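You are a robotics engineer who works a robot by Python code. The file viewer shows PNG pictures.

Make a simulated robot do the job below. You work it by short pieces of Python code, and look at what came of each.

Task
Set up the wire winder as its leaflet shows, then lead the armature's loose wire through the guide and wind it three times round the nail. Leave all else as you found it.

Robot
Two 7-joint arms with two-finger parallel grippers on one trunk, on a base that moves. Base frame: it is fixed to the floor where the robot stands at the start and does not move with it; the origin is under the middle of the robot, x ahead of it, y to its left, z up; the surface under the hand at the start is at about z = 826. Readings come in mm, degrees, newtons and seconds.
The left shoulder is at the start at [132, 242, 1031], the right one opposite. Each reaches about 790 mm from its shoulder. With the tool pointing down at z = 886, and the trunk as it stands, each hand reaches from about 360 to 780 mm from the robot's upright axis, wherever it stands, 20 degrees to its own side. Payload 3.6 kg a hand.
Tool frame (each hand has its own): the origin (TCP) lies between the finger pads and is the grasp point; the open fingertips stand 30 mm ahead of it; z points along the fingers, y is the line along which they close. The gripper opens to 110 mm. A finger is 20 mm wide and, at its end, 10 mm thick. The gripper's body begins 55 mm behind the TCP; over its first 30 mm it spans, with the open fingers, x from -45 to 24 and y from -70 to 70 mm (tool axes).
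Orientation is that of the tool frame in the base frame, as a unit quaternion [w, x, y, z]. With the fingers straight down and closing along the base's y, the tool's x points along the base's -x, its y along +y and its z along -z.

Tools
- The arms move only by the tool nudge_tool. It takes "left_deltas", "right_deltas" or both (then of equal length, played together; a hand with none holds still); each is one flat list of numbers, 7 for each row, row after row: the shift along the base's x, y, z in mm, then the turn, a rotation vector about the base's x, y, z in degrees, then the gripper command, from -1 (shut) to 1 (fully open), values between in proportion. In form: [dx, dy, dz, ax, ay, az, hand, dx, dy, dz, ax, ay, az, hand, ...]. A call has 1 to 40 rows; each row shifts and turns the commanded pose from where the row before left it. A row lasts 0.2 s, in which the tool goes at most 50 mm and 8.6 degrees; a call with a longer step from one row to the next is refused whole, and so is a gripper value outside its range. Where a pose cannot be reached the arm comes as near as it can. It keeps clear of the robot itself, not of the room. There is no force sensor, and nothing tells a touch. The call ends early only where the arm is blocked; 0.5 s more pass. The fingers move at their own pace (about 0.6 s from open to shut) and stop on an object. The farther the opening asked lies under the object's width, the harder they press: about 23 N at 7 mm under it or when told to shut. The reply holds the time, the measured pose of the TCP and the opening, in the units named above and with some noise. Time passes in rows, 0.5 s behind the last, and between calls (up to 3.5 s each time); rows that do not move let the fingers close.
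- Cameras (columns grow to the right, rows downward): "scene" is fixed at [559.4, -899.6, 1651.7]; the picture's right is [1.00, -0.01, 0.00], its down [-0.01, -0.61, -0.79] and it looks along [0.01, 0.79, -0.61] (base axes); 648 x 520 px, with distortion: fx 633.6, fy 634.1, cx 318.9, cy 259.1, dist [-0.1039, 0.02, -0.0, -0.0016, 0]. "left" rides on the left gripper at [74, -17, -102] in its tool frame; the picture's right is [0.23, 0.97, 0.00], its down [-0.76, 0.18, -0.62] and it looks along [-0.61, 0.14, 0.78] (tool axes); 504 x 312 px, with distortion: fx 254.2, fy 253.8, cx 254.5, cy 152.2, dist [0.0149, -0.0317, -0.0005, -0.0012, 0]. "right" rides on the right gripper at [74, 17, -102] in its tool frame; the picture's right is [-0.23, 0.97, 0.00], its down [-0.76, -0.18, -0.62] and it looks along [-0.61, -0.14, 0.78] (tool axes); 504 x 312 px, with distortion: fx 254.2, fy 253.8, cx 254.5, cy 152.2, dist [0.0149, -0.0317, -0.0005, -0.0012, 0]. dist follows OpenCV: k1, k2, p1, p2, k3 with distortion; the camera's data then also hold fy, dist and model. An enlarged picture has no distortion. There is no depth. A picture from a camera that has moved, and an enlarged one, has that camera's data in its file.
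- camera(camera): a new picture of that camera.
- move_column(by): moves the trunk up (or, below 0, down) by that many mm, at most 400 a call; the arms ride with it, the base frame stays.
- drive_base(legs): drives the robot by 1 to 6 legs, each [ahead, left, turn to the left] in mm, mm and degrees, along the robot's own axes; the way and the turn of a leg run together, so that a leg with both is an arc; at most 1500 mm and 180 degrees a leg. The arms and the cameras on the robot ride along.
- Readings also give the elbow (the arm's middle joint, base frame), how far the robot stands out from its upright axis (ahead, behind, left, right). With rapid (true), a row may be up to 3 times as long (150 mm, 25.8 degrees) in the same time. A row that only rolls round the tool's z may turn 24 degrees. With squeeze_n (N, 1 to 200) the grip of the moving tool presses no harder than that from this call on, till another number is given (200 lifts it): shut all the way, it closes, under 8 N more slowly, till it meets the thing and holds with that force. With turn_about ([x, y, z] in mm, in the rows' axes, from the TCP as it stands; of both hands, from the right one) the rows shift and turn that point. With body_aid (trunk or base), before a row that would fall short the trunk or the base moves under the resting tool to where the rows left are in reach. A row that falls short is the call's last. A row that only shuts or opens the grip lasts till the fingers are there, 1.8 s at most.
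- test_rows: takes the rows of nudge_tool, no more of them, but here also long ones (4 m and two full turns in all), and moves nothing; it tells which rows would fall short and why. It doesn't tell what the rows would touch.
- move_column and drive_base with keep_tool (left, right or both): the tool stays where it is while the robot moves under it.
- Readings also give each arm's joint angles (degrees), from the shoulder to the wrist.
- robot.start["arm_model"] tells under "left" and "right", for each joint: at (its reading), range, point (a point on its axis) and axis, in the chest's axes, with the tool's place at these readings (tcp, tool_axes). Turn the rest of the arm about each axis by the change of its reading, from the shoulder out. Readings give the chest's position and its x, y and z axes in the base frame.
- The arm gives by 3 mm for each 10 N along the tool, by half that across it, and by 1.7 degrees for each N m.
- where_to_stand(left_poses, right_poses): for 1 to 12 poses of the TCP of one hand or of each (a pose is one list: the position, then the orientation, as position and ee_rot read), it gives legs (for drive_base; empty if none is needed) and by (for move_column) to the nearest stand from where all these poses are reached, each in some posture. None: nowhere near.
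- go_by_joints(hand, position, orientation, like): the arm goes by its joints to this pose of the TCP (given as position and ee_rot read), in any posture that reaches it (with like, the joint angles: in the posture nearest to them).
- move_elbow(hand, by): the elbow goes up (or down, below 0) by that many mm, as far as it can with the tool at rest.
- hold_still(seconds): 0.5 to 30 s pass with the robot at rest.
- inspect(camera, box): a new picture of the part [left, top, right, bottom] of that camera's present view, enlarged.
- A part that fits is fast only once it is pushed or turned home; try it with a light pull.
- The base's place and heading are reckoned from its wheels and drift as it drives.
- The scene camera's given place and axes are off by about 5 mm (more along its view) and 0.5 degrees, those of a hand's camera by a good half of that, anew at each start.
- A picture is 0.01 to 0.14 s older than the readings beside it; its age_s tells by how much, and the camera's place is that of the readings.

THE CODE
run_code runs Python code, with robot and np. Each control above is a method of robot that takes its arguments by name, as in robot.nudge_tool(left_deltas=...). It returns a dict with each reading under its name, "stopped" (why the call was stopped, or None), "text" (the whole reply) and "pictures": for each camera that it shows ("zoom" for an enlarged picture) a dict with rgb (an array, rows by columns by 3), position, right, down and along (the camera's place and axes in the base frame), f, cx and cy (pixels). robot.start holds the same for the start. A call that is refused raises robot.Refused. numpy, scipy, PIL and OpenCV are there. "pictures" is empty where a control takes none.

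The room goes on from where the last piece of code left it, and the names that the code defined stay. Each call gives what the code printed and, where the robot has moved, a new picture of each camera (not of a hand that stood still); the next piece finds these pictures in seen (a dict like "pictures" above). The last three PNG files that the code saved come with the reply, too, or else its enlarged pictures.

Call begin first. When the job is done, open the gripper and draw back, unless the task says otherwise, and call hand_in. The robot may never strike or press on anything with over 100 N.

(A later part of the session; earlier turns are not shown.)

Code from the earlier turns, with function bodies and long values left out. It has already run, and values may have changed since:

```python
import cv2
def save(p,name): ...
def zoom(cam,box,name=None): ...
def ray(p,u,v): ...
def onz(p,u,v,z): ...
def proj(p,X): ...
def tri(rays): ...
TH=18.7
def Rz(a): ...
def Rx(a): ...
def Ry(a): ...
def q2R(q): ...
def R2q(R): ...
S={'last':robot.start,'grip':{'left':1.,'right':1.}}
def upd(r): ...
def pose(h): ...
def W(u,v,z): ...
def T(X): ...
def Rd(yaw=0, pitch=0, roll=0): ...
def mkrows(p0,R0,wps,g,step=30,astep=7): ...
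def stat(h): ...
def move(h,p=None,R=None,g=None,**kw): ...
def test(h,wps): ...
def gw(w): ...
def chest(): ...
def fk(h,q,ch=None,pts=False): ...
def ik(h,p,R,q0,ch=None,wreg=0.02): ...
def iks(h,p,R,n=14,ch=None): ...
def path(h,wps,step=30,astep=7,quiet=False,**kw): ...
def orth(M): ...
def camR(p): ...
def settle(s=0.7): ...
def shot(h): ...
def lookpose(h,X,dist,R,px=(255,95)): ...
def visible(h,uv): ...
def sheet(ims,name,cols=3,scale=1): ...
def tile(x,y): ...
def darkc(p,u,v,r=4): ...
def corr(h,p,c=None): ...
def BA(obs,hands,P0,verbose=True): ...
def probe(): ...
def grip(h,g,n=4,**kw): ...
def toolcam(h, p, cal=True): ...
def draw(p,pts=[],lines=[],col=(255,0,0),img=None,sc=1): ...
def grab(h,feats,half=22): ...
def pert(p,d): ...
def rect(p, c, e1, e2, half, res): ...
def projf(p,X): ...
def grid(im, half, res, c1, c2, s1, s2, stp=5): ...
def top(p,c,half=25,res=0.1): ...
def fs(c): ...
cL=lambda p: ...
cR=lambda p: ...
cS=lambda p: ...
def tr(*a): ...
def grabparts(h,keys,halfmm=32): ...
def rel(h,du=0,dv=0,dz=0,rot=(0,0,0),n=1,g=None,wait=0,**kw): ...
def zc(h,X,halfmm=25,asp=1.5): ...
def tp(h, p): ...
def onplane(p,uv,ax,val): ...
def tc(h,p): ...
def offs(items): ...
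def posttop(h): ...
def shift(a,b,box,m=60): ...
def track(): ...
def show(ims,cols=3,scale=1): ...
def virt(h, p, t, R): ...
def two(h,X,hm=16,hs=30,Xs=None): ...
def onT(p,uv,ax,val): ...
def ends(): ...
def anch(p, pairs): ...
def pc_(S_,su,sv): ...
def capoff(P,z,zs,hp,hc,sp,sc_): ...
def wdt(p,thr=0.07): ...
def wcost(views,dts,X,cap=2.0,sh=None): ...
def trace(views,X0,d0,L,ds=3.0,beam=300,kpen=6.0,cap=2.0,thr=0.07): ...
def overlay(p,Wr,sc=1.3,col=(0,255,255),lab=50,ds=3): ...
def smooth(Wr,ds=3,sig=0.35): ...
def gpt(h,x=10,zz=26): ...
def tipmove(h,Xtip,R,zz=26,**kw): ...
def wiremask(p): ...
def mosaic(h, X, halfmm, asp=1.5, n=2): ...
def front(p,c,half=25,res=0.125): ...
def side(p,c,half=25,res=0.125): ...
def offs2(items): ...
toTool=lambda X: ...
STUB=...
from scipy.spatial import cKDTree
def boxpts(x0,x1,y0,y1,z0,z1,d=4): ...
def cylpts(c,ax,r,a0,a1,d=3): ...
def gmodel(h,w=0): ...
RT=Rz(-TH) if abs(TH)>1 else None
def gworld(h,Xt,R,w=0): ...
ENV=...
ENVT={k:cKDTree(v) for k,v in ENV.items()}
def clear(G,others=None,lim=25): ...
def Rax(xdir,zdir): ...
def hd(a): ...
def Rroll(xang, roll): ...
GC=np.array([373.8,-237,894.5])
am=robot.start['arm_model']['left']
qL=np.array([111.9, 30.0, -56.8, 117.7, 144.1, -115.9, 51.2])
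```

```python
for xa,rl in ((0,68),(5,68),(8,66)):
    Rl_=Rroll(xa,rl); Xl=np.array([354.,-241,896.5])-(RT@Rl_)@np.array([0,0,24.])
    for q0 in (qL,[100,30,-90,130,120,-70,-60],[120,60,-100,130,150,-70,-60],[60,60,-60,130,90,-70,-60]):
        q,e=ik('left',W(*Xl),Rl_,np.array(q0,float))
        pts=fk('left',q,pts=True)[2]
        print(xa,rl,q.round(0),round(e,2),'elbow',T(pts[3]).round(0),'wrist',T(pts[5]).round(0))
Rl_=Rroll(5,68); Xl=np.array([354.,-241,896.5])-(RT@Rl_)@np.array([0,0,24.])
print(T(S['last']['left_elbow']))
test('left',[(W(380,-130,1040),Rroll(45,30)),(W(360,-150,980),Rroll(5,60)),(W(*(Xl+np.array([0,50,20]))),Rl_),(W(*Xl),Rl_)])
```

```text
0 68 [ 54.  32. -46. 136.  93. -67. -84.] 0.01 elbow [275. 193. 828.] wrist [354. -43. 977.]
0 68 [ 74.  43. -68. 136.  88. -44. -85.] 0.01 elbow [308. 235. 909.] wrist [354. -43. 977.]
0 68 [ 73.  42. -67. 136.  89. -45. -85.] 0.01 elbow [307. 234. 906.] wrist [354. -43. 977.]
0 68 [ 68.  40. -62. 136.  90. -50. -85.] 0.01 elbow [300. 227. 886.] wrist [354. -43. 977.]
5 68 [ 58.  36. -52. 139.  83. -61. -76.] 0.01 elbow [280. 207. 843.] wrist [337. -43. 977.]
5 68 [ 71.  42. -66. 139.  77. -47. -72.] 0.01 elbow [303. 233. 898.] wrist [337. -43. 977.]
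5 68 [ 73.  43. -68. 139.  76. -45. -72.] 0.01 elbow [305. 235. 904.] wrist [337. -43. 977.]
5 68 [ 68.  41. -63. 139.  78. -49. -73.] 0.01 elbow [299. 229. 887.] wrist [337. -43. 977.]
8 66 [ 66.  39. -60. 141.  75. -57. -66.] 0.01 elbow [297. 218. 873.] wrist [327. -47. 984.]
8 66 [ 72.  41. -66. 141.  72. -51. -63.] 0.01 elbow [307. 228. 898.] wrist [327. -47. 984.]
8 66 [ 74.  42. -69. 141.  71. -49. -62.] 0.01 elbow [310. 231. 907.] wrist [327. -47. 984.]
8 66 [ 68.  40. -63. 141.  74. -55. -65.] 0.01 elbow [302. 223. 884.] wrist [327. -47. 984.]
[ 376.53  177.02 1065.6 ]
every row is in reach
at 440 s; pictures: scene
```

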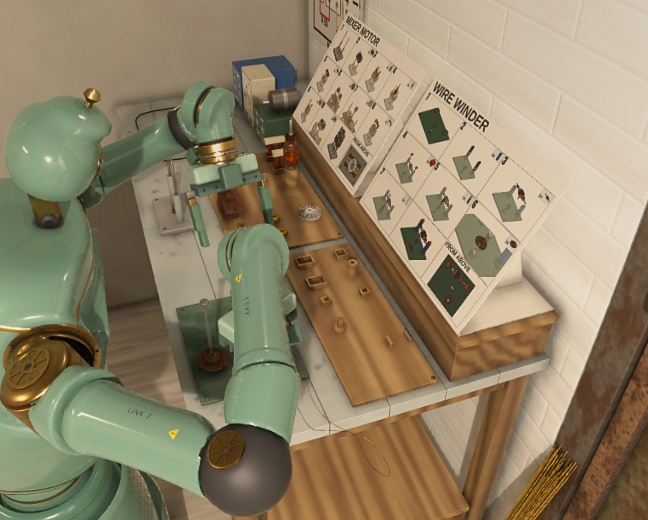

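```python
def selfm(h,Xt,R,n=60,seed=0):
    rng=np.random.default_rng(seed); rg=np.array(robot.start['arm_model'][h]['range']); out=[]
    for i in range(n):
        q0=rng.uniform(rg[:,0]*0.9,rg[:,1]*0.9); q0[3]=120
        q,e=ik(h,W(*Xt),R,q0)
        if e<0.5:
            pts=fk(h,q,pts=True)[2]; out.append((q,T(pts[3]),T(pts[5]),np.minimum(q-rg[:,0],rg[:,1]-q).min()))
    out.sort(key=lambda o:o[1][2]); return out
for o in selfm('left',Xl,Rl_,80): print(o[0].round(0),o[1].round(0),o[2].round(0),round(o[3]))
```

```text
[ 24. -23. -11. 139. 164. 153. -13.] [153. -82. 756.] [337. -43. 977.] 0
[ 24. -23. -11. 139. 164. 153. -13.] [153. -82. 756.] [337. -43. 977.] 0
[ 24. -23. -11. 139. 164. 153. -13.] [153. -82. 756.] [337. -43. 977.] 0
[ 24. -23. -11. 139. 164. 153. -13.] [153. -82. 756.] [337. -43. 977.] 0
[ 24. -23. -11. 139. 164. 153. -13.] [153. -82. 756.] [337. -43. 977.] 0
[ 45.  24. -38. 139.  89. -80. -77.] [248. 156. 787.] [337. -43. 977.] 5
[ 45.  24. -38. 139.  89. -80. -77.] [248. 157. 788.] [337. -43. 977.] 5
[ 47.  27. -41. 139.  87. -75. -77.] [255. 170. 799.] [337. -43. 977.] 5
[ 48.  27. -41. 139.  87. -75. -77.] [256. 171. 800.] [337. -43. 977.] 5
[  53.   32.  -47.  139. -132.   67.   67.] [270. 193. 824.] [337. -43. 977.] 5
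[ 56.  35. -51. 139.  83. -62. -76.] [278. 204. 839.] [337. -43. 977.] 5
[ 57.  35. -51. 139.  83. -62. -76.] [278. 205. 840.] [337. -43. 977.] 5
[  60.   37.  -55.  139. -129.   58.   74.] [286. 214. 855.] [337. -43. 977.] 5
[  62.   38.  -57.  139. -129.   56.   76.] [288. 218. 862.] [337. -43. 977.] 5
[ 68.  41. -63. 139.  78. -49. -73.] [298. 229. 886.] [337. -43. 977.] 5
[  68.   41.  -63.  139. -127.   49.   81.] [299. 229. 887.] [337. -43. 977.] 5
[  68.   41.  -63.  139. -127.   49.   81.] [299. 229. 887.] [337. -43. 977.] 5
[  68.   41.  -63.  139. -127.   49.   81.] [299. 229. 887.] [337. -43. 977.] 5
[  68.   41.  -63.  139. -127.   49.   81.] [299. 229. 887.] [337. -43. 977.] 5
[  68.   41.  -63.  139. -127.   49.   81.] [299. 229. 887.] [337. -43. 977.] 5
[  68.   41.  -63.  139. -127.   49.   81.] [299. 229. 887.] [337. -43. 977.] 5
[  68.   41.  -63.  139. -127.   49.   81.] [299. 229. 887.] [337. -43. 977.] 5
[  68.   41.  -63.  139. -127.   49.   81.] [299. 229. 887.] [337. -43. 977.] 5
[  68.   41.  -63.  139. -127.   49.   81.] [299. 229. 887.] [337. -43. 977.] 5
[  68.   41.  -63.  139. -127.   49.   81.] [299. 229. 887.] [337. -43. 977.] 5
[  68.   41.  -63.  139. -127.   49.   81.] [299. 229. 887.] [337. -43. 977.] 5
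[  68.   41.  -63.  139. -127.   49.   81.] [299. 229. 887.] [337. -43. 977.] 5
[  68.   41.  -63.  139. -127.   49.   81.] [299. 229. 887.] [337. -43. 977.] 5
[  68.   41.  -63.  139. -127.   49.   81.] [299. 229. 887.] [337. -43. 977.] 5
[  69.   41.  -63.  139. -127.   49.   81.] [299. 229. 888.] [337. -43. 977.] 5
[  69.   41.  -64.  139. -127.   49.   81.] [299. 230. 888.] [337. -43. 977.] 5
[  69.   41.  -64.  139. -127.   48.   82.] [300. 230. 890.] [337. -43. 977.] 5
[  71.   42.  -66.  139. -127.   47.   83.] [303. 233. 897.] [337. -43. 977.] 5
[ 75.  43. -70. 139.  75. -43. -71.] [308. 237. 913.] [337. -43. 977.] 5
[ 79.  44. -75. 139.  73. -40. -70.] [313. 241. 927.] [337. -43. 977.] 5
[  82.   45.  -78.  139. -128.   37.   93.] [316. 243. 938.] [337. -43. 977.] 5
[ 83.  45. -79. 139.  71. -36. -68.] [318. 243. 942.] [337. -43. 977.] 5
[ 104.   45. -101.  139.   51.  -21.  -50.] [ 336.  243. 1016.] [337. -43. 977.] 5
[ 108.   44. -104.  139.   45.  -19.  -43.] [ 339.  241. 1029.] [337. -43. 977.] 5
[ -66.  137.   69.  139. -159.   16.  145.] [ 343.  236. 1053.] [337. -43. 977.] 0
[ -66.  137.   69.  139. -159.   16.  145.] [ 343.  236. 1053.] [337. -43. 977.] 0
[ -66.  137.   69.  139. -159.   16.  145.] [ 343.  236. 1053.] [337. -43. 977.] 0
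[-53. 142.  55. 139. -18. -15.  24.] [ 348.  215. 1106.] [337. -43. 977.] 5
[-53. 142.  55. 139. -18. -15.  24.] [ 348.  215. 1106.] [337. -43. 977.] 5
[-53. 142.  55. 139. -18. -15.  24.] [ 348.  215. 1106.] [337. -43. 977.] 5
[-53. 142.  55. 139. -18. -15.  24.] [ 348.  215. 1106.] [337. -43. 977.] 5
[-53. 142.  55. 139. -18. -15.  24.] [ 348.  215. 1106.] [337. -43. 977.] 5
[-53. 142.  55. 139. -18. -15.  24.] [ 348.  215. 1106.] [337. -43. 977.] 5
[-53. 142.  55. 139. -18. -15.  24.] [ 348.  215. 1106.] [337. -43. 977.] 5
[-53. 142.  55. 139. -18. -15.  24.] [ 348.  215. 1106.] [337. -43. 977.] 5
[ -46.  147.   48.  139.  131.   21. -140.] [ 349.  195. 1140.] [337. -43. 977.] 0
[ -46.  147.   48.  139.  131.   21. -140.] [ 349.  195. 1140.] [337. -43. 977.] 0
[ -46.  147.   48.  139.  131.   21. -140.] [ 349.  195. 1140.] [337. -43. 977.] 0
at 440 s; pictures: none, as the robot has not moved
```

```python
print(S['last']['chest position'],S['last']['chest axes'])
print(robot.start['chest position'],robot.start['chest axes'])
def follow(h,Xt,R,q0,dz):
    q,e=ik(h,W(*(np.array(Xt)-np.array([0,0,dz]))),R,np.array(q0,float))
    pts=fk(h,q,pts=True)[2]; return q,e,T(pts[3])+np.array([0,0,dz]),T(pts[5])+np.array([0,0,dz])
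for dz in (150,200,260):
  for xa in (10,25):
    Rl_=Rroll(xa,68); Xl=np.array([354.,-241,896.5])-(RT@Rl_)@np.array([0,0,24.])
    for q0 in ([68,41,-63,130,78,-49,-73],[108,44,-104,130,45,-19,-43],[130,40,-130,130,45,-19,-43]):
        q,e,el,wr=follow('left',Xl,Rl_,q0,dz); print(dz,xa,q.round(0),round(e,1),el.round(0),wr.round(0))
```

```text
[133.6, -162.2, 1042.7] [[0.9035, 0.2998, -0.3062], [-0.3149, 0.9491, 0.0001], [0.2907, 0.0964, 0.952]]
[113.7, -0.4, 1036.9] [[0.9496, 0.0, -0.3134], [0.0, 1.0, -0.0001], [0.3134, 0.0001, 0.9496]]
150 10 [ 51.  42. -74. 127.  55. -29. -88.] 0.0 [239. 232. 981.] [320. -46. 977.]
150 10 [ 55.  43. -80. 127.  50. -26. -82.] 0.0 [251. 235. 994.] [320. -46. 977.]
150 10 [ 57.  43. -82. 127.  48. -25. -80.] 0.0 [257. 236. 999.] [320. -46. 977.]
150 25 [ 31.  36. -62. 133.  29. -43. -67.] 0.0 [170. 206. 929.] [270. -61. 977.]
150 25 [ 47.  40. -78. 133.  14. -40. -44.] 0.0 [224. 224. 965.] [270. -61. 977.]
150 25 [ 41.  39. -73. 133.  19. -41. -52.] 0.0 [207. 220. 953.] [270. -61. 977.]
200 10 [ 54.  41. -84. 119.  48. -17. -90.] 0.0 [ 247.  229. 1034.] [320. -46. 977.]
200 10 [ 54.  41. -84. 119.  48. -17. -90.] 0.0 [ 247.  229. 1034.] [320. -46. 977.]
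200 10 [ 55.  41. -86. 119.  46. -17. -87.] 0.0 [ 250.  229. 1037.] [320. -46. 977.]
200 25 [ 30.  36. -65. 125.  22. -32. -69.] 0.0 [163. 208. 978.] [270. -61. 977.]
200 25 [ 40.  39. -77. 125.   8. -31. -49.] 0.0 [201. 219. 999.] [270. -61. 977.]
200 25 [ 37.  38. -73. 125.  12. -31. -55.] 0.0 [190. 216. 993.] [270. -61. 977.]
260 10 [ 57.  38. -95. 108.  22.  -4. -71.] 0.0 [ 261.  213. 1091.] [320. -46. 977.]
260 10 [ 57.  38. -95. 108.  22.  -4. -71.] 0.0 [ 261.  213. 1091.] [320. -46. 977.]
260 10 [ 57.  38. -95. 108.  22.  -4. -71.] 0.0 [ 261.  213. 1091.] [320. -46. 977.]
260 25 [ 30.  35. -70. 113.  12. -19. -68.] 0.0 [ 161.  201. 1034.] [270. -61. 977.]
260 25 [ 30.  35. -70. 113.  11. -19. -67.] 0.0 [ 163.  201. 1034.] [270. -61. 977.]
260 25 [ 30.  35. -70. 113.  11. -19. -67.] 0.0 [ 164.  202. 1034.] [270. -61. 977.]
at 440 s; pictures: none, as the robot has not moved
```

```python
r=robot.move_column(by=150,keep_tool='both'); upd(r)
print(r['stopped']); print(r['text'][:1500])
print(T(np.array(S['last']['chest position'])),S['last']['chest axes'])
stat('left'); stat('right'); print(T(S['last']['left_elbow']),T(S['last']['right_elbow']))
```

```text
None
clock: 442.9
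left_position: [426.2, -12.9, 1039.7]
left_ee_rot: [0.185, 0.499, 0.839, -0.113]
left_grip_width: 110.0
left_joint angles: [75.7, 30.5, -58.3, 116.0, 116.8, -110.4, 33.9]
left_elbow: [231.2, 267.0, 1090.9]
right_position: [482.5, -260.3, 962.9]
right_ee_rot: [-0.001, 0.933, -0.359, 0.0]
right_grip_width: 0.0
right_joint angles: [102.4, 50.2, -101.9, 122.3, -122.3, 97.3, 102.8]
right_elbow: [456.5, -544.7, 1198.6]
trunk travel left (down, up): [-305.0, 458.0]
robot x, y, heading: [32.3, -196.7, 18.4]
stands out: [506.0, 302.0, 451.0, 530.0]
chest position: [79.1, -181.6, 1189.1]
chest axes: [[0.9391, 0.3116, -0.1446], [-0.3149, 0.9491, 0.0], [0.1372, 0.0455, 0.9895]]
[  16.7  -197.37 1189.1 ] [[0.9391, 0.3116, -0.1446], [-0.3149, 0.9491, 0.0], [0.1372, 0.0455, 0.9895]]
left T [ 399.57 -148.86 1039.7 ] zax [ 0.07 -0.42 -0.91] yax [ 0.99  0.17 -0.  ] w 110.0 j [75.7, 30.5, -58.3, 116.0, 116.8, -110.4, 33.9] t 442.9
right T [ 373.57 -401.25  962.9 ] zax [ 0.  0. -1.] yax [-0.87 -0.49 -0.  ] w 0.0 j [102.4, 50.2, -101.9, 122.3, -122.3, 97.3, 102.8] t 442.9
[ 304.6   178.78 1090.9 ] [ 257.76 -662.31 1198.6 ]
at 443 s; pictures: scene
```

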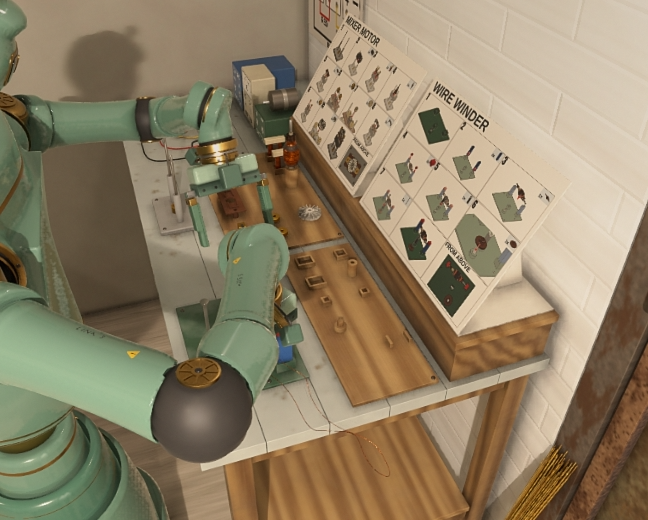

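```python
r=robot.move_column(by=100,keep_tool='both'); upd(r)
print(r['stopped'])
print(T(np.array(S['last']['chest position'])),S['last']['chest axes'])
stat('left'); stat('right'); print(T(S['last']['left_elbow']),T(S['last']['right_elbow']))
qL=np.array(S['last']['left_joint angles']); qR=np.array(S['last']['right_joint angles'])
print(T(fk('left',qL)[0]))
for xa in (10,20,30):
    Rl_=Rroll(xa,68); Xl=np.array([354.,-241,896.5])-(RT@Rl_)@np.array([0,0,24.])
    for q0 in (qL,[30,35,-70,113,12,-19,-68],[10,20,-30,100,80,-50,-68]):
        q,e,el,wr=follow('left',Xl,Rl_,q0,0); print(xa,q.round(0),round(e,1),el.round(0),wr.round(0))
```

```text
None
[  -8.18 -196.34 1291.6 ] [[0.9468, 0.3141, -0.07], [-0.3149, 0.9491, 0.0001], [0.0665, 0.022, 0.9975]]
left T [ 399.37 -150.38 1039.7 ] zax [ 0.07 -0.42 -0.91] yax [ 0.99  0.17 -0.01] w 110.0 j [57.4, 28.7, -58.8, 107.9, 100.0, -102.1, 18.2] t 445.1
right T [ 373.64 -401.38  963.  ] zax [ 0.  0. -1.] yax [-0.87 -0.49 -0.  ] w 0.0 j [86.5, 45.0, -106.9, 110.3, -127.8, 84.4, 104.3] t 445.1
[ 252.75  174.37 1131.7 ] [ 243.93 -638.94 1248.6 ]
[ 400.81 -149.92 1040.29]
10 [  21.   25.  -51.   95.   96.  -42. -142.] 0.0 [ 118.  158. 1018.] [320. -46. 977.]
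10 [  23.   26.  -54.   95.   97.  -40. -143.] 0.0 [ 124.  162. 1022.] [320. -46. 977.]
10 [  16.   21.  -43.   95.   94.  -50. -141.] 0.0 [  97.  138. 1003.] [320. -46. 977.]
20 [ 42.  35. -85. 101.  30.  -8. -74.] 0.0 [ 182.  197. 1075.] [286. -55. 977.]
20 [ 42.  35. -85. 101.  30.  -8. -74.] 0.0 [ 182.  197. 1075.] [286. -55. 977.]
20 [ 37.  34. -79. 101.  52. -11. -98.] 0.0 [ 167.  195. 1062.] [286. -55. 977.]
30 [ 25.  31. -68. 105.  18. -20. -66.] 0.0 [ 123.  183. 1031.] [255. -69. 977.]
30 [ 25.  31. -68. 105.  18. -20. -66.] 0.0 [ 123.  183. 1031.] [255. -69. 977.]
30 [ 25.  31. -68. 105.  18. -20. -66.] 0.0 [ 123.  183. 1031.] [255. -69. 977.]
at 445 s; pictures: scene
```

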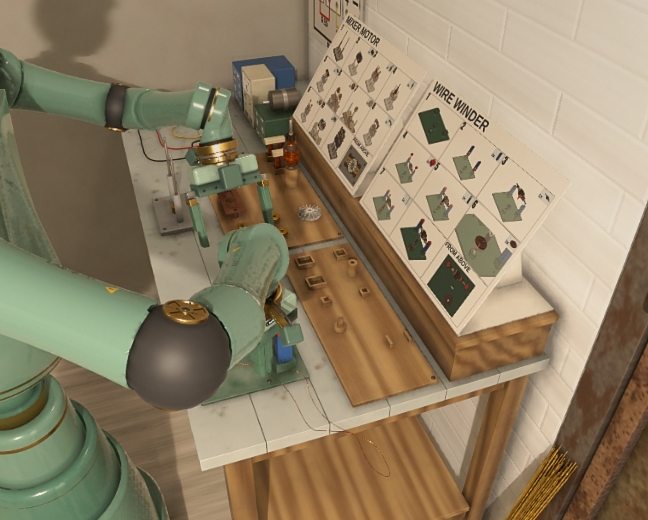

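```python
pS=shot('scene'); cSp=corr('scene',pS)
for uv in [(155,199),(190,195),(163,233),(192,228),(179,218)]: print(uv,onT(cSp,uv,2,828).round(0))
from scipy.spatial.transform import Rotation as Rot, Slerp
def simpath(h,wps,w=0,others=None,n=6,q0=None):
    p0,R0=pose(h); q=np.array(S['last'][h+'_joint angles']) if q0 is None else q0; worst={}
    X0=T(p0)
    for X1,R1 in wps:
        sl=Slerp([0,1],Rot.from_matrix([R0,R1]))
        for t in np.linspace(0,1,n+1)[1:]:
            X=X0*(1-t)+np.array(X1)*t; R=sl(t).as_matrix()
            for k,v in clear(gworld(h,X,R,w),others).items(): worst[k]=min(worst.get(k,99),v)
            q,e=ik(h,W(*X),R,q)
        pts=fk(h,q,pts=True)[2]
        print(np.round(X1),q.round(0),round(e,1),'el',T(pts[3]).round(0),'wr',T(pts[5]).round(0))
        X0,R0=np.array(X1,float),R1
    print(worst)
RH=Rroll(15,68); XH=np.array([354.,-241,896.5])-(RT@RH)@np.array([0,0,24.])
XH0=XH-(RT@RH)@np.array([0,0,45.])
wps=[((360,-160,1020),Rroll(50,35)),((340,-170,970),Rroll(20,60)),(XH0,RH)]
simpath('left',wps,30)
test('left',[(W(*x),R) for x,R in wps])
```

```text
(155, 199) [297. 305. 828.]
(190, 195) [380. 294. 828.]
(163, 233) [294. 157. 828.]
(192, 228) [359. 155. 828.]
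(179, 218) [338. 205. 828.]
[ 360 -160 1020] [ 57.  34. -76. 128.  63. -93. -15.] 0.0 el [ 238.  193. 1130.] wr [ 277.  -90. 1176.]
[ 340 -170  970] [ 37.  44. -70. 118.  59. -33. -86.] 0.0 el [ 155.  242. 1093.] wr [ 284.  -15. 1065.]
[ 337. -179.  922.] [ 38.  42. -78. 105. -91.  14.  35.] 0.0 el [ 160.  231. 1086.] wr [292.  -9. 994.]
{}
every row is in reach
at 445 s; pictures: scene
```

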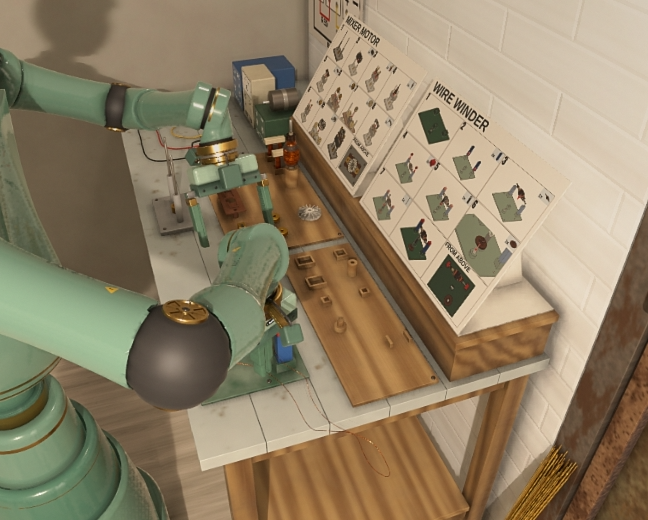

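```python
path('left',[(W(*wps[0][0]),wps[0][1],gw(24))],step=20,astep=4)
print(T(S['last']['left_elbow']))
path('left',[(W(*wps[1][0]),wps[1][1])],step=15,astep=3)
print(T(S['last']['left_elbow']))
```

```text
MISS [0.72 1.48 1.5 ] | ["left joints allow a turn about the tool's z of: [210.0, -210.0]", 'trunk travel left (down, up): [-405.0, 358.0]']
left T [ 360.72 -158.52 1021.5 ] zax [ 0.44 -0.37 -0.82] yax [ 0.63 -0.52  0.58] w 24.5 j [49.1, 31.6, -66.8, 127.7, 64.2, -98.7, -19.0] t 448.5
[ 217.06  184.66 1101.1 ]
left T [ 340.49 -169.3   968.8 ] zax [ 0.3  -0.82 -0.5 ] yax [ 0.17 -0.47  0.87] w 24.5 j [41.6, 45.3, -74.8, 118.2, 55.1, -29.5, -82.9] t 451.5
[ 165.32  245.77 1106.1 ]
at 452 s; pictures: scene, left
```

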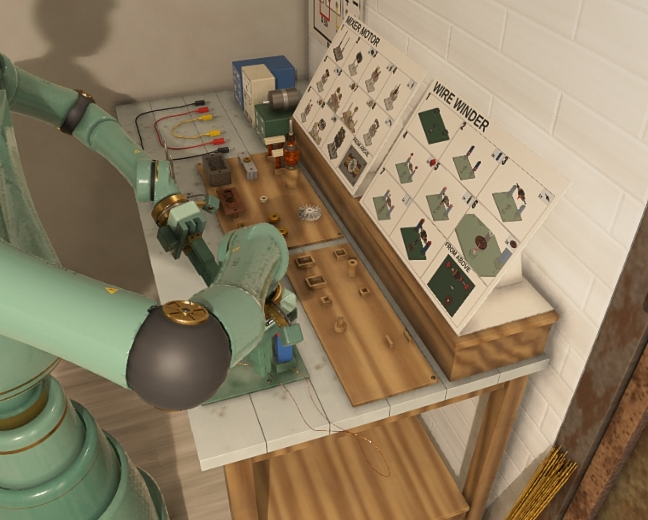

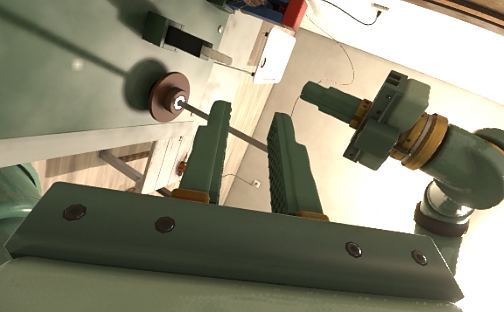

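```python
path('left',[(W(*XH0),RH)],step=12,astep=2)
print(T(S['last']['left_elbow']))
r=robot.move_elbow(hand='right',by=-130); upd(r); print(r['stopped']); stat('right'); print(T(S['last']['right_elbow']))
pL=shot('left'); show([cv2.resize(pL['rgb'],None,fx=2.5,fy=2.5,interpolation=cv2.INTER_CUBIC)],1)
```

```text
left T [ 336.84 -180.1   923.6 ] zax [ 0.24 -0.89 -0.38] yax [ 0.1  -0.37  0.92] w 24.5 j [55.1, 42.1, -99.6, 105.6, 65.7, 1.2, -106.5] t 453.0
[ 205.49  232.81 1130.3 ]
None
right T [ 372.78 -401.41  963.2 ] zax [ 0.01  0.   -1.  ] yax [-0.87 -0.49 -0.01] w 0.0 j [48.4, 41.4, -58.1, 110.4, -163.7, 122.5, 75.0] t 454.4
[ 192.31 -626.74 1121.8 ]
at 454 s; pictures: scene, left, v084.png
```

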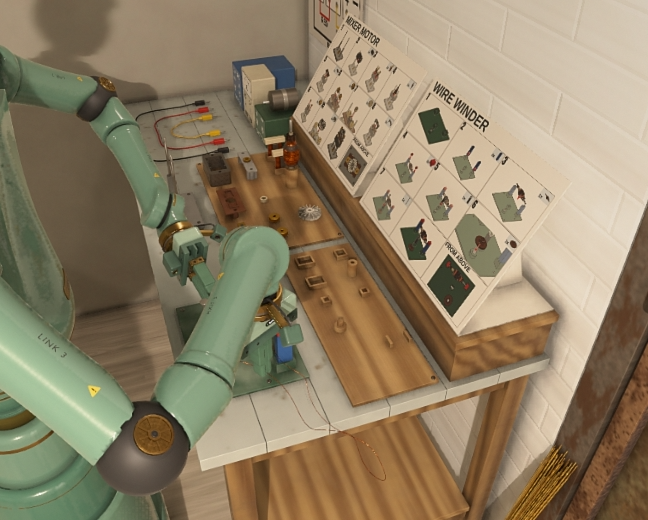

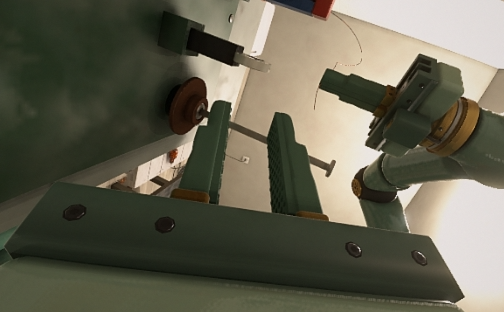

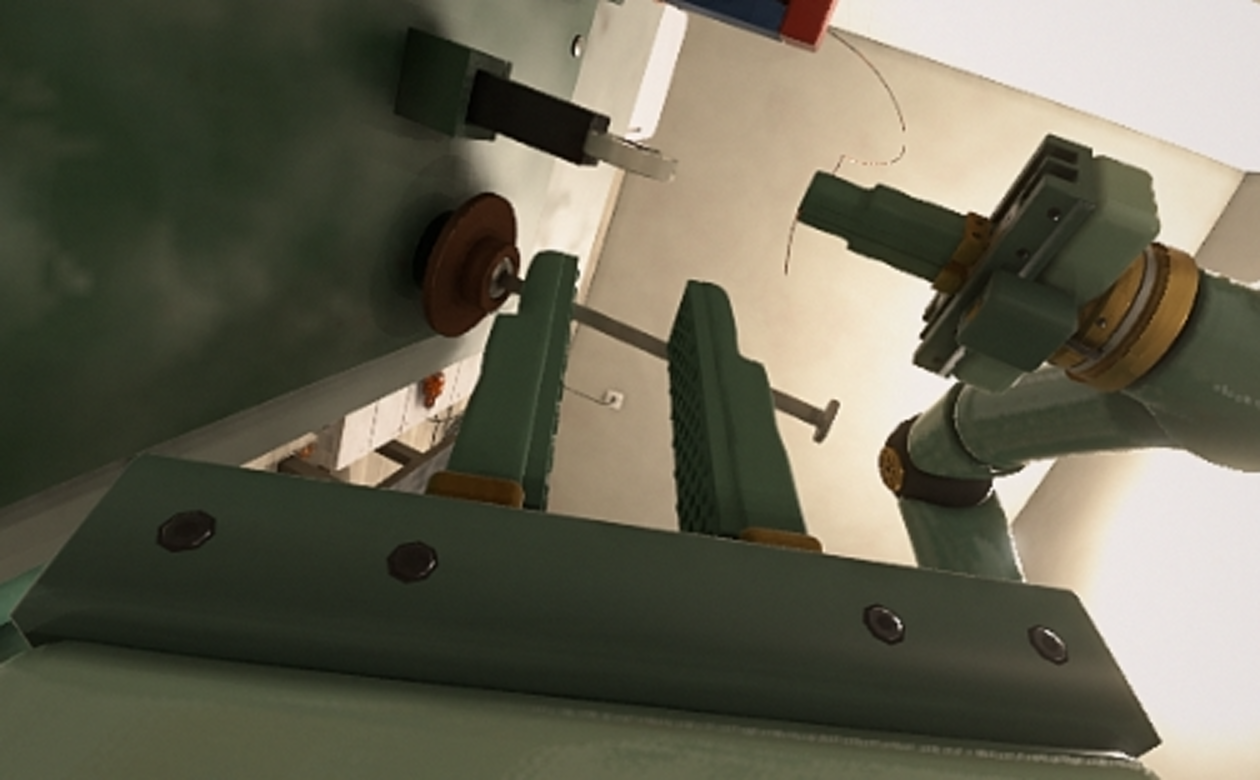

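```python
wr=[((380,-380,925),Rd(-246)),((388,-330,918),Rd(-246)),((392,-300,918),Rd(-244))]
simpath('right',wr,0)
p,R=pose('right')
for X,R_ in wr: print((np.array(X)+RT@R_@STUB[-1]).round(1))
test('right',[(W(*x),R) for x,R in wr])
path('right',[(W(*x),R) for x,R in wr[:2]],step=10,astep=2)
settle(0.6)
pL=shot('left'); pR=shot('right')
show([cv2.resize(pL['rgb'],None,fx=1.8,fy=1.8,interpolation=cv2.INTER_CUBIC),cv2.resize(pR['rgb'],None,fx=1.8,fy=1.8,interpolation=cv2.INTER_CUBIC)],2)
show([mosaic('scene',(420,-400,900),200,1.3,2)],1)
```

```text
[ 380 -380  925] [  79.   40. -104.  104. -131.   83.  110.] 0.0 el [ 253. -618. 1220.] wr [ 380. -380. 1115.]
[ 388 -330  918] [  80.   31. -106.   98. -130.   83.  114.] 0.0 el [ 278. -575. 1215.] wr [ 388. -330. 1108.]
[ 392 -300  918] [  81.   26. -106.   95. -129.   82.  114.] 0.0 el [ 290. -549. 1215.] wr [ 392. -300. 1108.]
{'fing-post2': 10.3}
[ 345.2 -351.4  900. ]
[ 353.2 -301.4  893. ]
[ 356.3 -272.6  893. ]
every row is in reach
right T [ 387.86 -328.49  917.7 ] zax [-0. -0. -1.] yax [-0.91 -0.41  0.  ] w 0.0 j [55.1, 30.4, -72.6, 98.7, -158.7, 110.6, 92.5] t 457.0
at 458 s; pictures: scene, right, v085.png, v086.png
```

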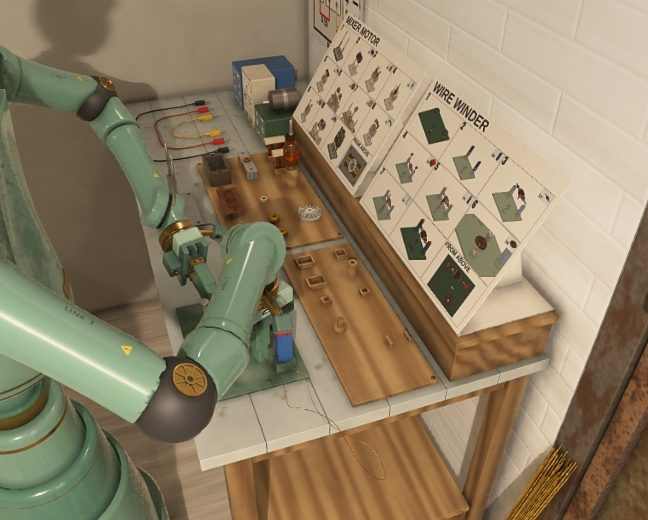

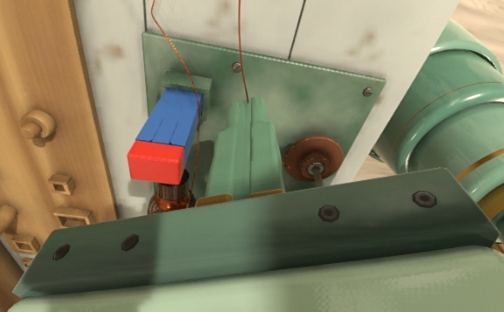

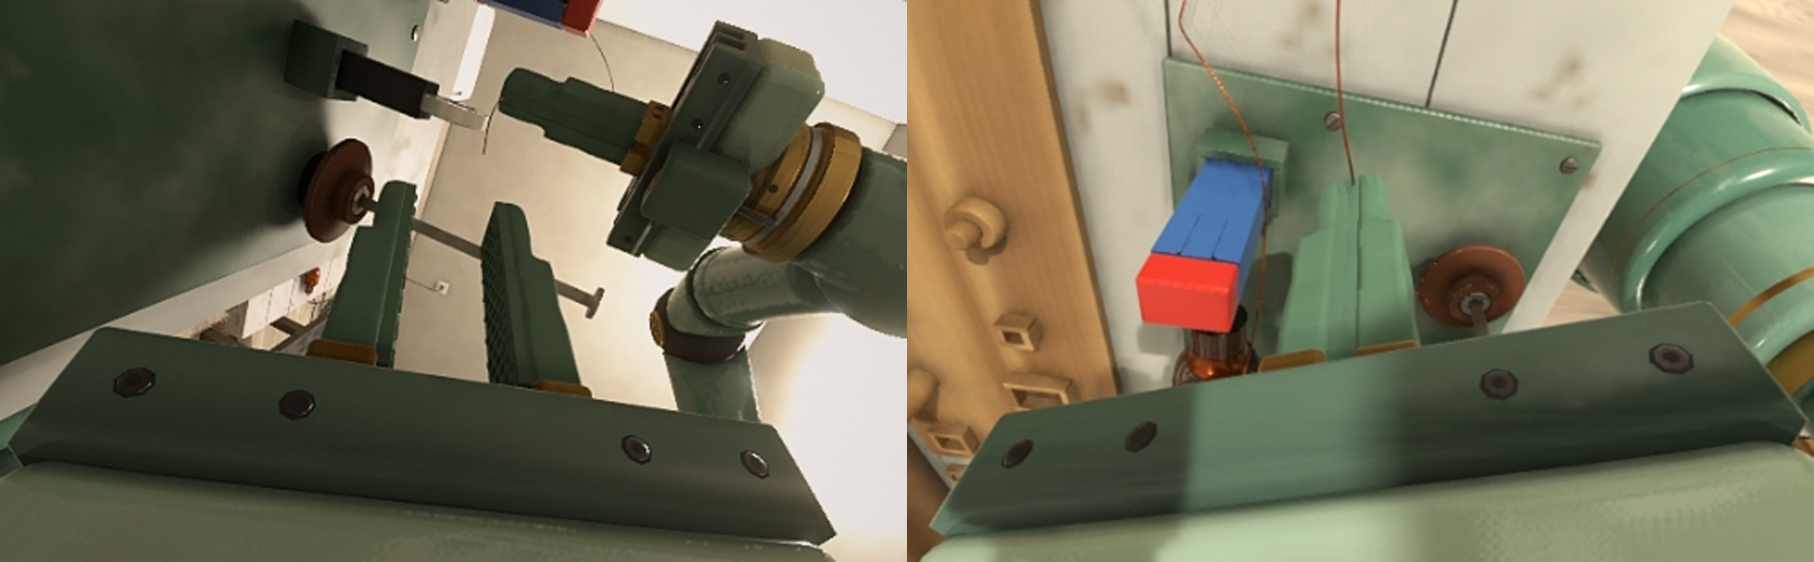

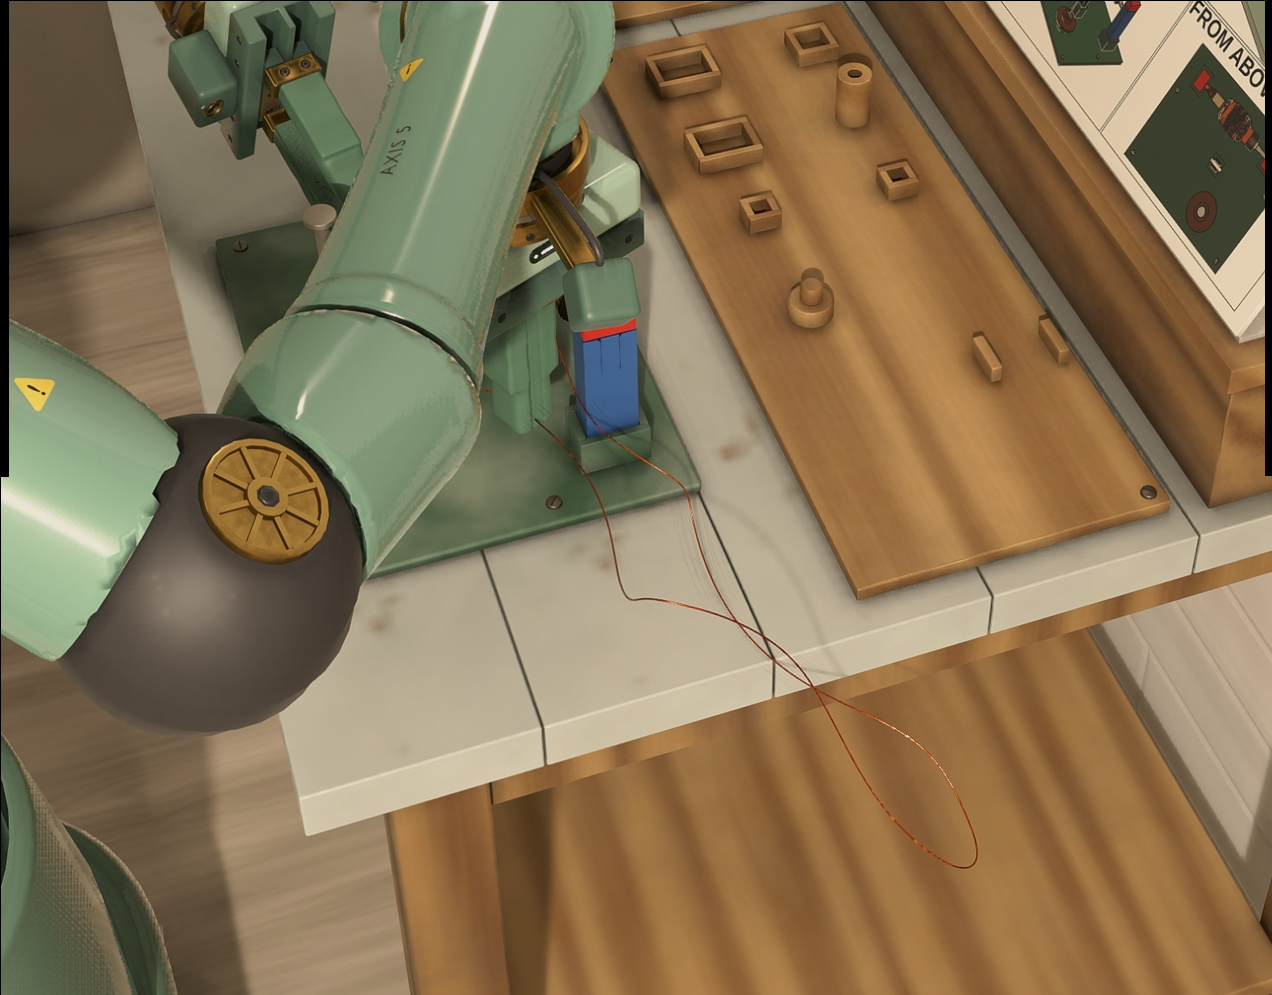

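```python
mR=mosaic('right',(405,-370,895),48,1.3,2)
mS=mosaic('scene',(415,-400,900),75,1.2,2)
p,R=pose('right'); X0=T(p+R@np.array([11,0,26.])); d0=RT@R@np.array([1,0,-0.1])
try:
    Wr=trace([mR,mS],X0,d0,85)
    print(type(Wr)); Wr=np.array(Wr) if not isinstance(Wr,tuple) else np.array(Wr[0]); print(Wr[::3].round(1))
    show([overlay(mR,Wr,1),overlay(mS,Wr,1)],2)
except Exception as e:
    print('ERR',e); show([mR,mS],2)
```

```text
<class 'tuple'>
[[ 391.7 -338.   891.3]
 [ 394.1 -346.5  892.9]
 [ 396.9 -354.9  894. ]
 [ 399.4 -363.6  894.4]
 [ 401.2 -372.4  894.5]
 [ 402.7 -381.2  893.7]
 [ 403.8 -390.1  892.6]
 [ 404.1 -399.   891.3]
 [ 403.4 -407.9  890.2]
 [ 402.3 -416.8  889.5]]
at 458 s; pictures: v087.png
```

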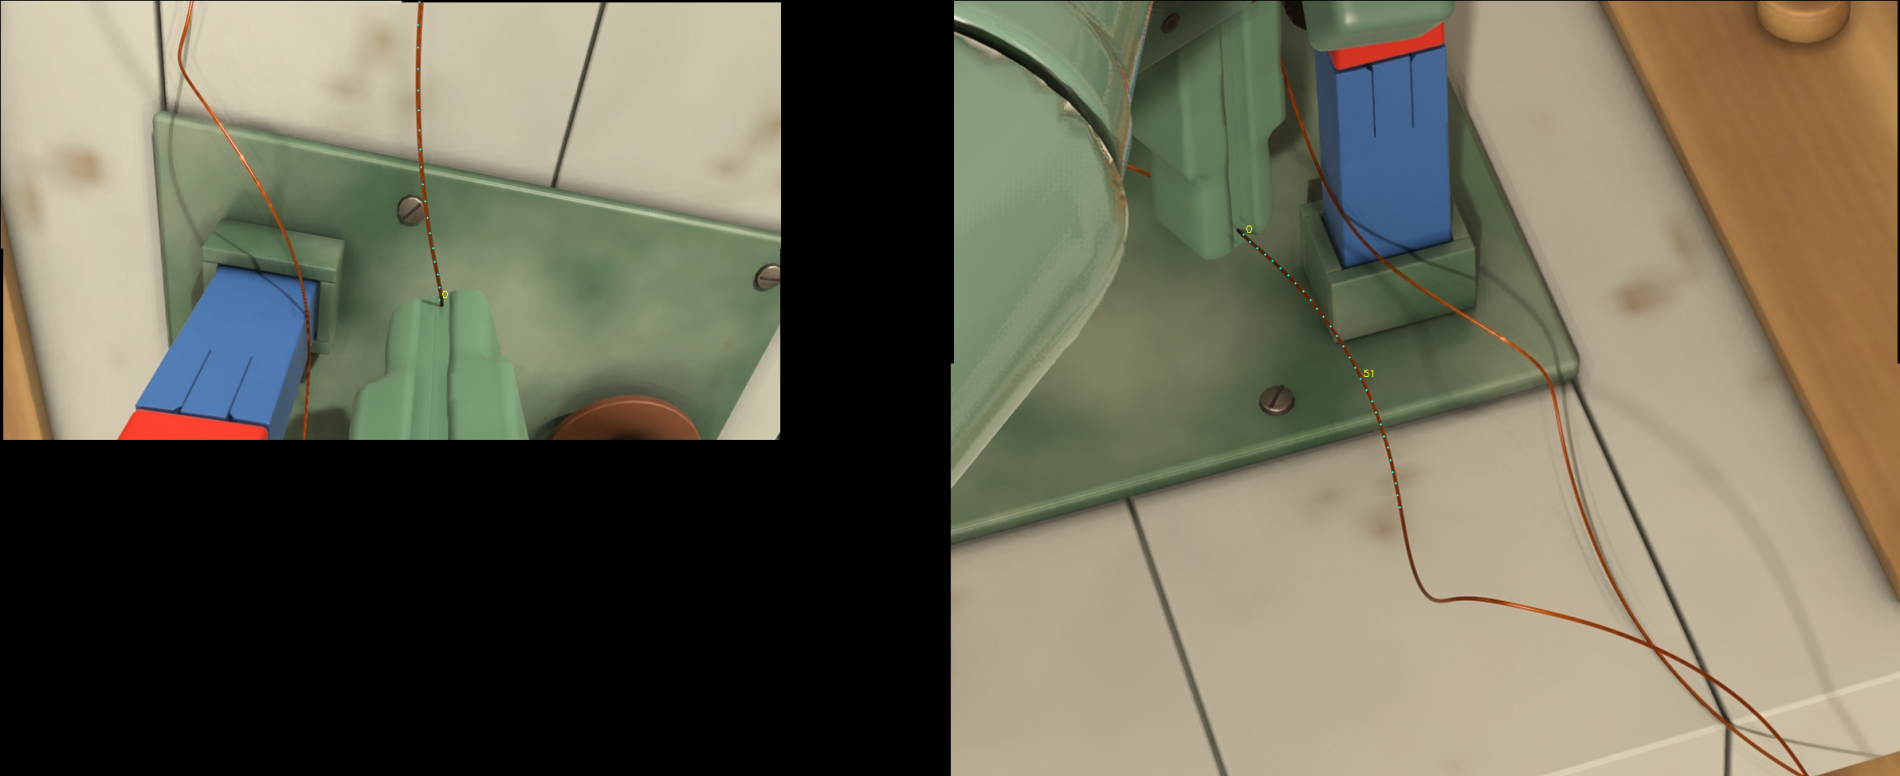

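```python
wr=[((392,-315,919.5),Rd(-262)),((398,-297,919.5),Rd(-275)),((399,-286,919.5),Rd(-275))]
simpath('right',wr,0)
for X,R_ in wr: print((np.array(X)+RT@R_@STUB[-1]).round(1))
path('right',[(W(*x),R) for x,R in wr],step=6,astep=2.5)
settle(0.6)
def look3(X,hl=25,hr=30,hs=35):
    a=zc('left',X,hl,1.6); b=zc('right',X,hr,1.6); c=zc('scene',X,hs,1.25)
    show([cv2.resize(a['rgb'],None,fx=1.25,fy=1.25,interpolation=cv2.INTER_CUBIC),cv2.resize(b['rgb'],None,fx=1.25,fy=1.25,interpolation=cv2.INTER_CUBIC),cv2.resize(c['rgb'],(630,int(c['rgb'].shape[0]*630/c['rgb'].shape[1])))],3)
    return a,b,c
a,b,c=look3((382,-243,895))
```

```text
[ 392. -315.  920.] [  78.   29. -103.   97. -132.   85.  129.] 0.0 el [ 281. -564. 1207.] wr [ 392. -315. 1110.]
[ 398. -297.  920.] [  76.   26. -100.   94. -133.   88.  141.] 0.0 el [ 284. -548. 1197.] wr [ 398. -297. 1110.]
[ 399. -286.  920.] [  76.   24. -100.   92. -133.   88.  141.] 0.0 el [ 288. -539. 1197.] wr [ 399. -286. 1110.]
{'fing-post2': 7.5, 'body-nail': 15.9, 'fing-arm': 13.5}
[ 366.5 -277.9  894.5]
[ 381.5 -255.1  894.5]
[ 382.5 -244.1  894.5]
right T [ 399.47 -285.76  919.9 ] zax [-0.  0. -1.] yax [-1.    0.09  0.  ] w 0.0 j [65.6, 24.3, -85.5, 92.6, -147.4, 101.2, 132.1] t 460.9
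at 462 s; pictures: scene, right, v088.png
```

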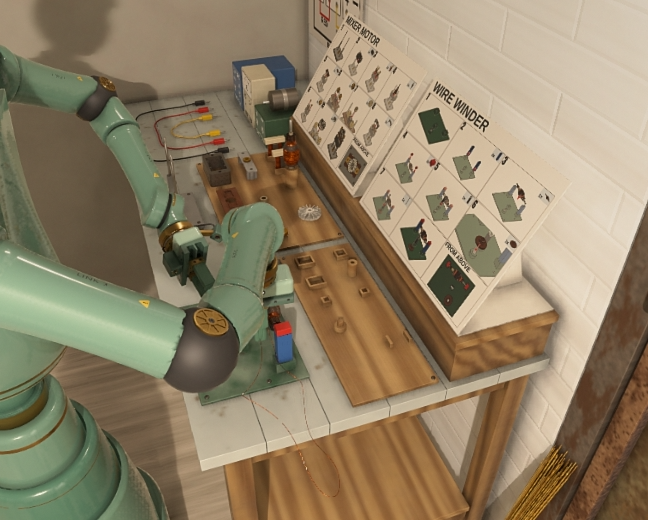

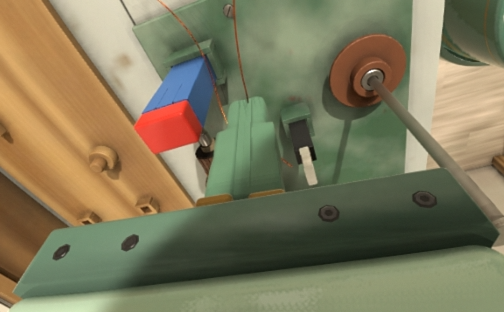

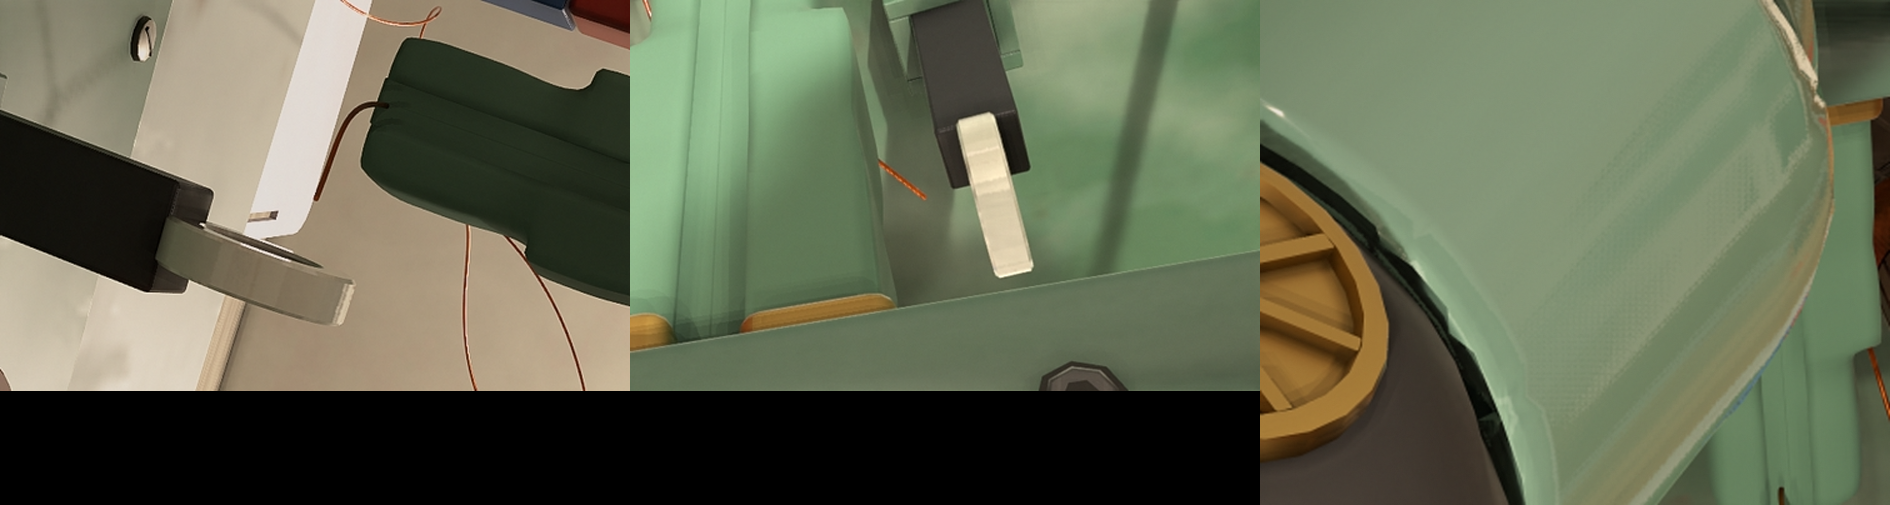

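```python
def relm(a,b,ra,rb,ta,tb,ref=GC,k=1/1.25,ox=630):
    ra=np.array(ra)*k; ta=np.array(ta)*k; rb=(np.array(rb)-[ox,0])*k; tb=(np.array(tb)-[ox,0])*k
    print('ref abs',tr((a,tuple(ra)),(b,tuple(rb))))
    A=anch(a,[(ref,tuple(ra))]); B=anch(b,[(ref,tuple(rb))])
    X,e=tr((A,tuple(ta)),(B,tuple(tb))); print('tip',X,'rel',(X-ref).round(1),e); return X
X=relm(a,b,(255,272),(995,194),(317,199),(926,198))
p,R=pose('right'); print(T(p+R@STUB[-1]))
```

```text
ref abs (array([ 373.09, -237.84,  891.49]), array([1.7, 1.7]))
tip [ 384.12 -242.61  897.67] rel [10.3 -5.6  3.2] [0.21 0.21]
[ 383.07 -244.32  894.97]
at 462 s; pictures: none, as the robot has not moved
```

```python
Gr=np.array([372.8,-238.2,892.2])
def stubpose(h,pt,off=(0,0,0)):
    R_=Rd(h-360); return Gr+np.array(off)-RT@R_@np.array(pt,float),R_
seq=[stubpose(95,STUB[7],(5.5,-4,0.5)),stubpose(105,STUB[7],(0,0,0.5)),stubpose(113,STUB[6]),stubpose(124,STUB[5]),stubpose(138,STUB[3]),stubpose(150,STUB[2],(0,1,0))]
for X,R_ in seq: print(X.round(1),(X+RT@R_@STUB[-1]).round(1),clear(gworld('right',X+GC-Gr,R_),gworld('left',XH0,RH,24)))
path('right',[(W(*x),R) for x,R in seq[:3]],step=2,astep=2)
settle(0.6)
a,b,c=look3((374,-240,894))
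```

```text
[ 401.8 -280.6  917.7] [ 378.3 -242.2  892.7] {'fing-post2': 7.8, 'fing-arm': 9.9, 'body-nail': 16.7}
[ 402.6 -271.9  917.7] [ 372.8 -238.2  892.7] {'fing-post2': 18.4, 'fing-arm': 7.8, 'fing-guide': 20.3, 'body-nail': 15.0}
[ 400.3 -264.6  918.6] [ 366.  -235.3  893.6] {'fing-arm': 7.0, 'fing-guide': 14.2, 'body-nail': 12.6}
[ 398.5 -257.8  919.7] [ 359.3 -235.6  894.7] {'fing-arm': 5.9, 'fing-guide': 9.7, 'body-nail': 13.7}
[ 393.1 -251.5  920.4] [ 349.7 -239.5  895.4] {'fing-arm': 6.0, 'fing-guide': 3.5, 'body-nail': 17.9}
[ 390.5 -245.5  920.5] [ 345.6 -242.7  895.5] {'fing-arm': 9.1, 'fing-guide': 1.0, 'body-nail': 24.0}
MISS [ 0.89 -0.88 -2.  ] | ["right joints allow a turn about the tool's z of: [80.0, -300.0]", 'trunk travel left (down, up): [-405.0, 358.0]']
right T [ 401.18 -265.43  916.6 ] zax [-0.  0. -1.] yax [-0.92 -0.39 -0.  ] w 0.0 j [69.3, 20.8, -90.6, 89.9, -142.7, 96.8, 108.3] t 465.1
at 466 s; pictures: scene, right, v089.png
```

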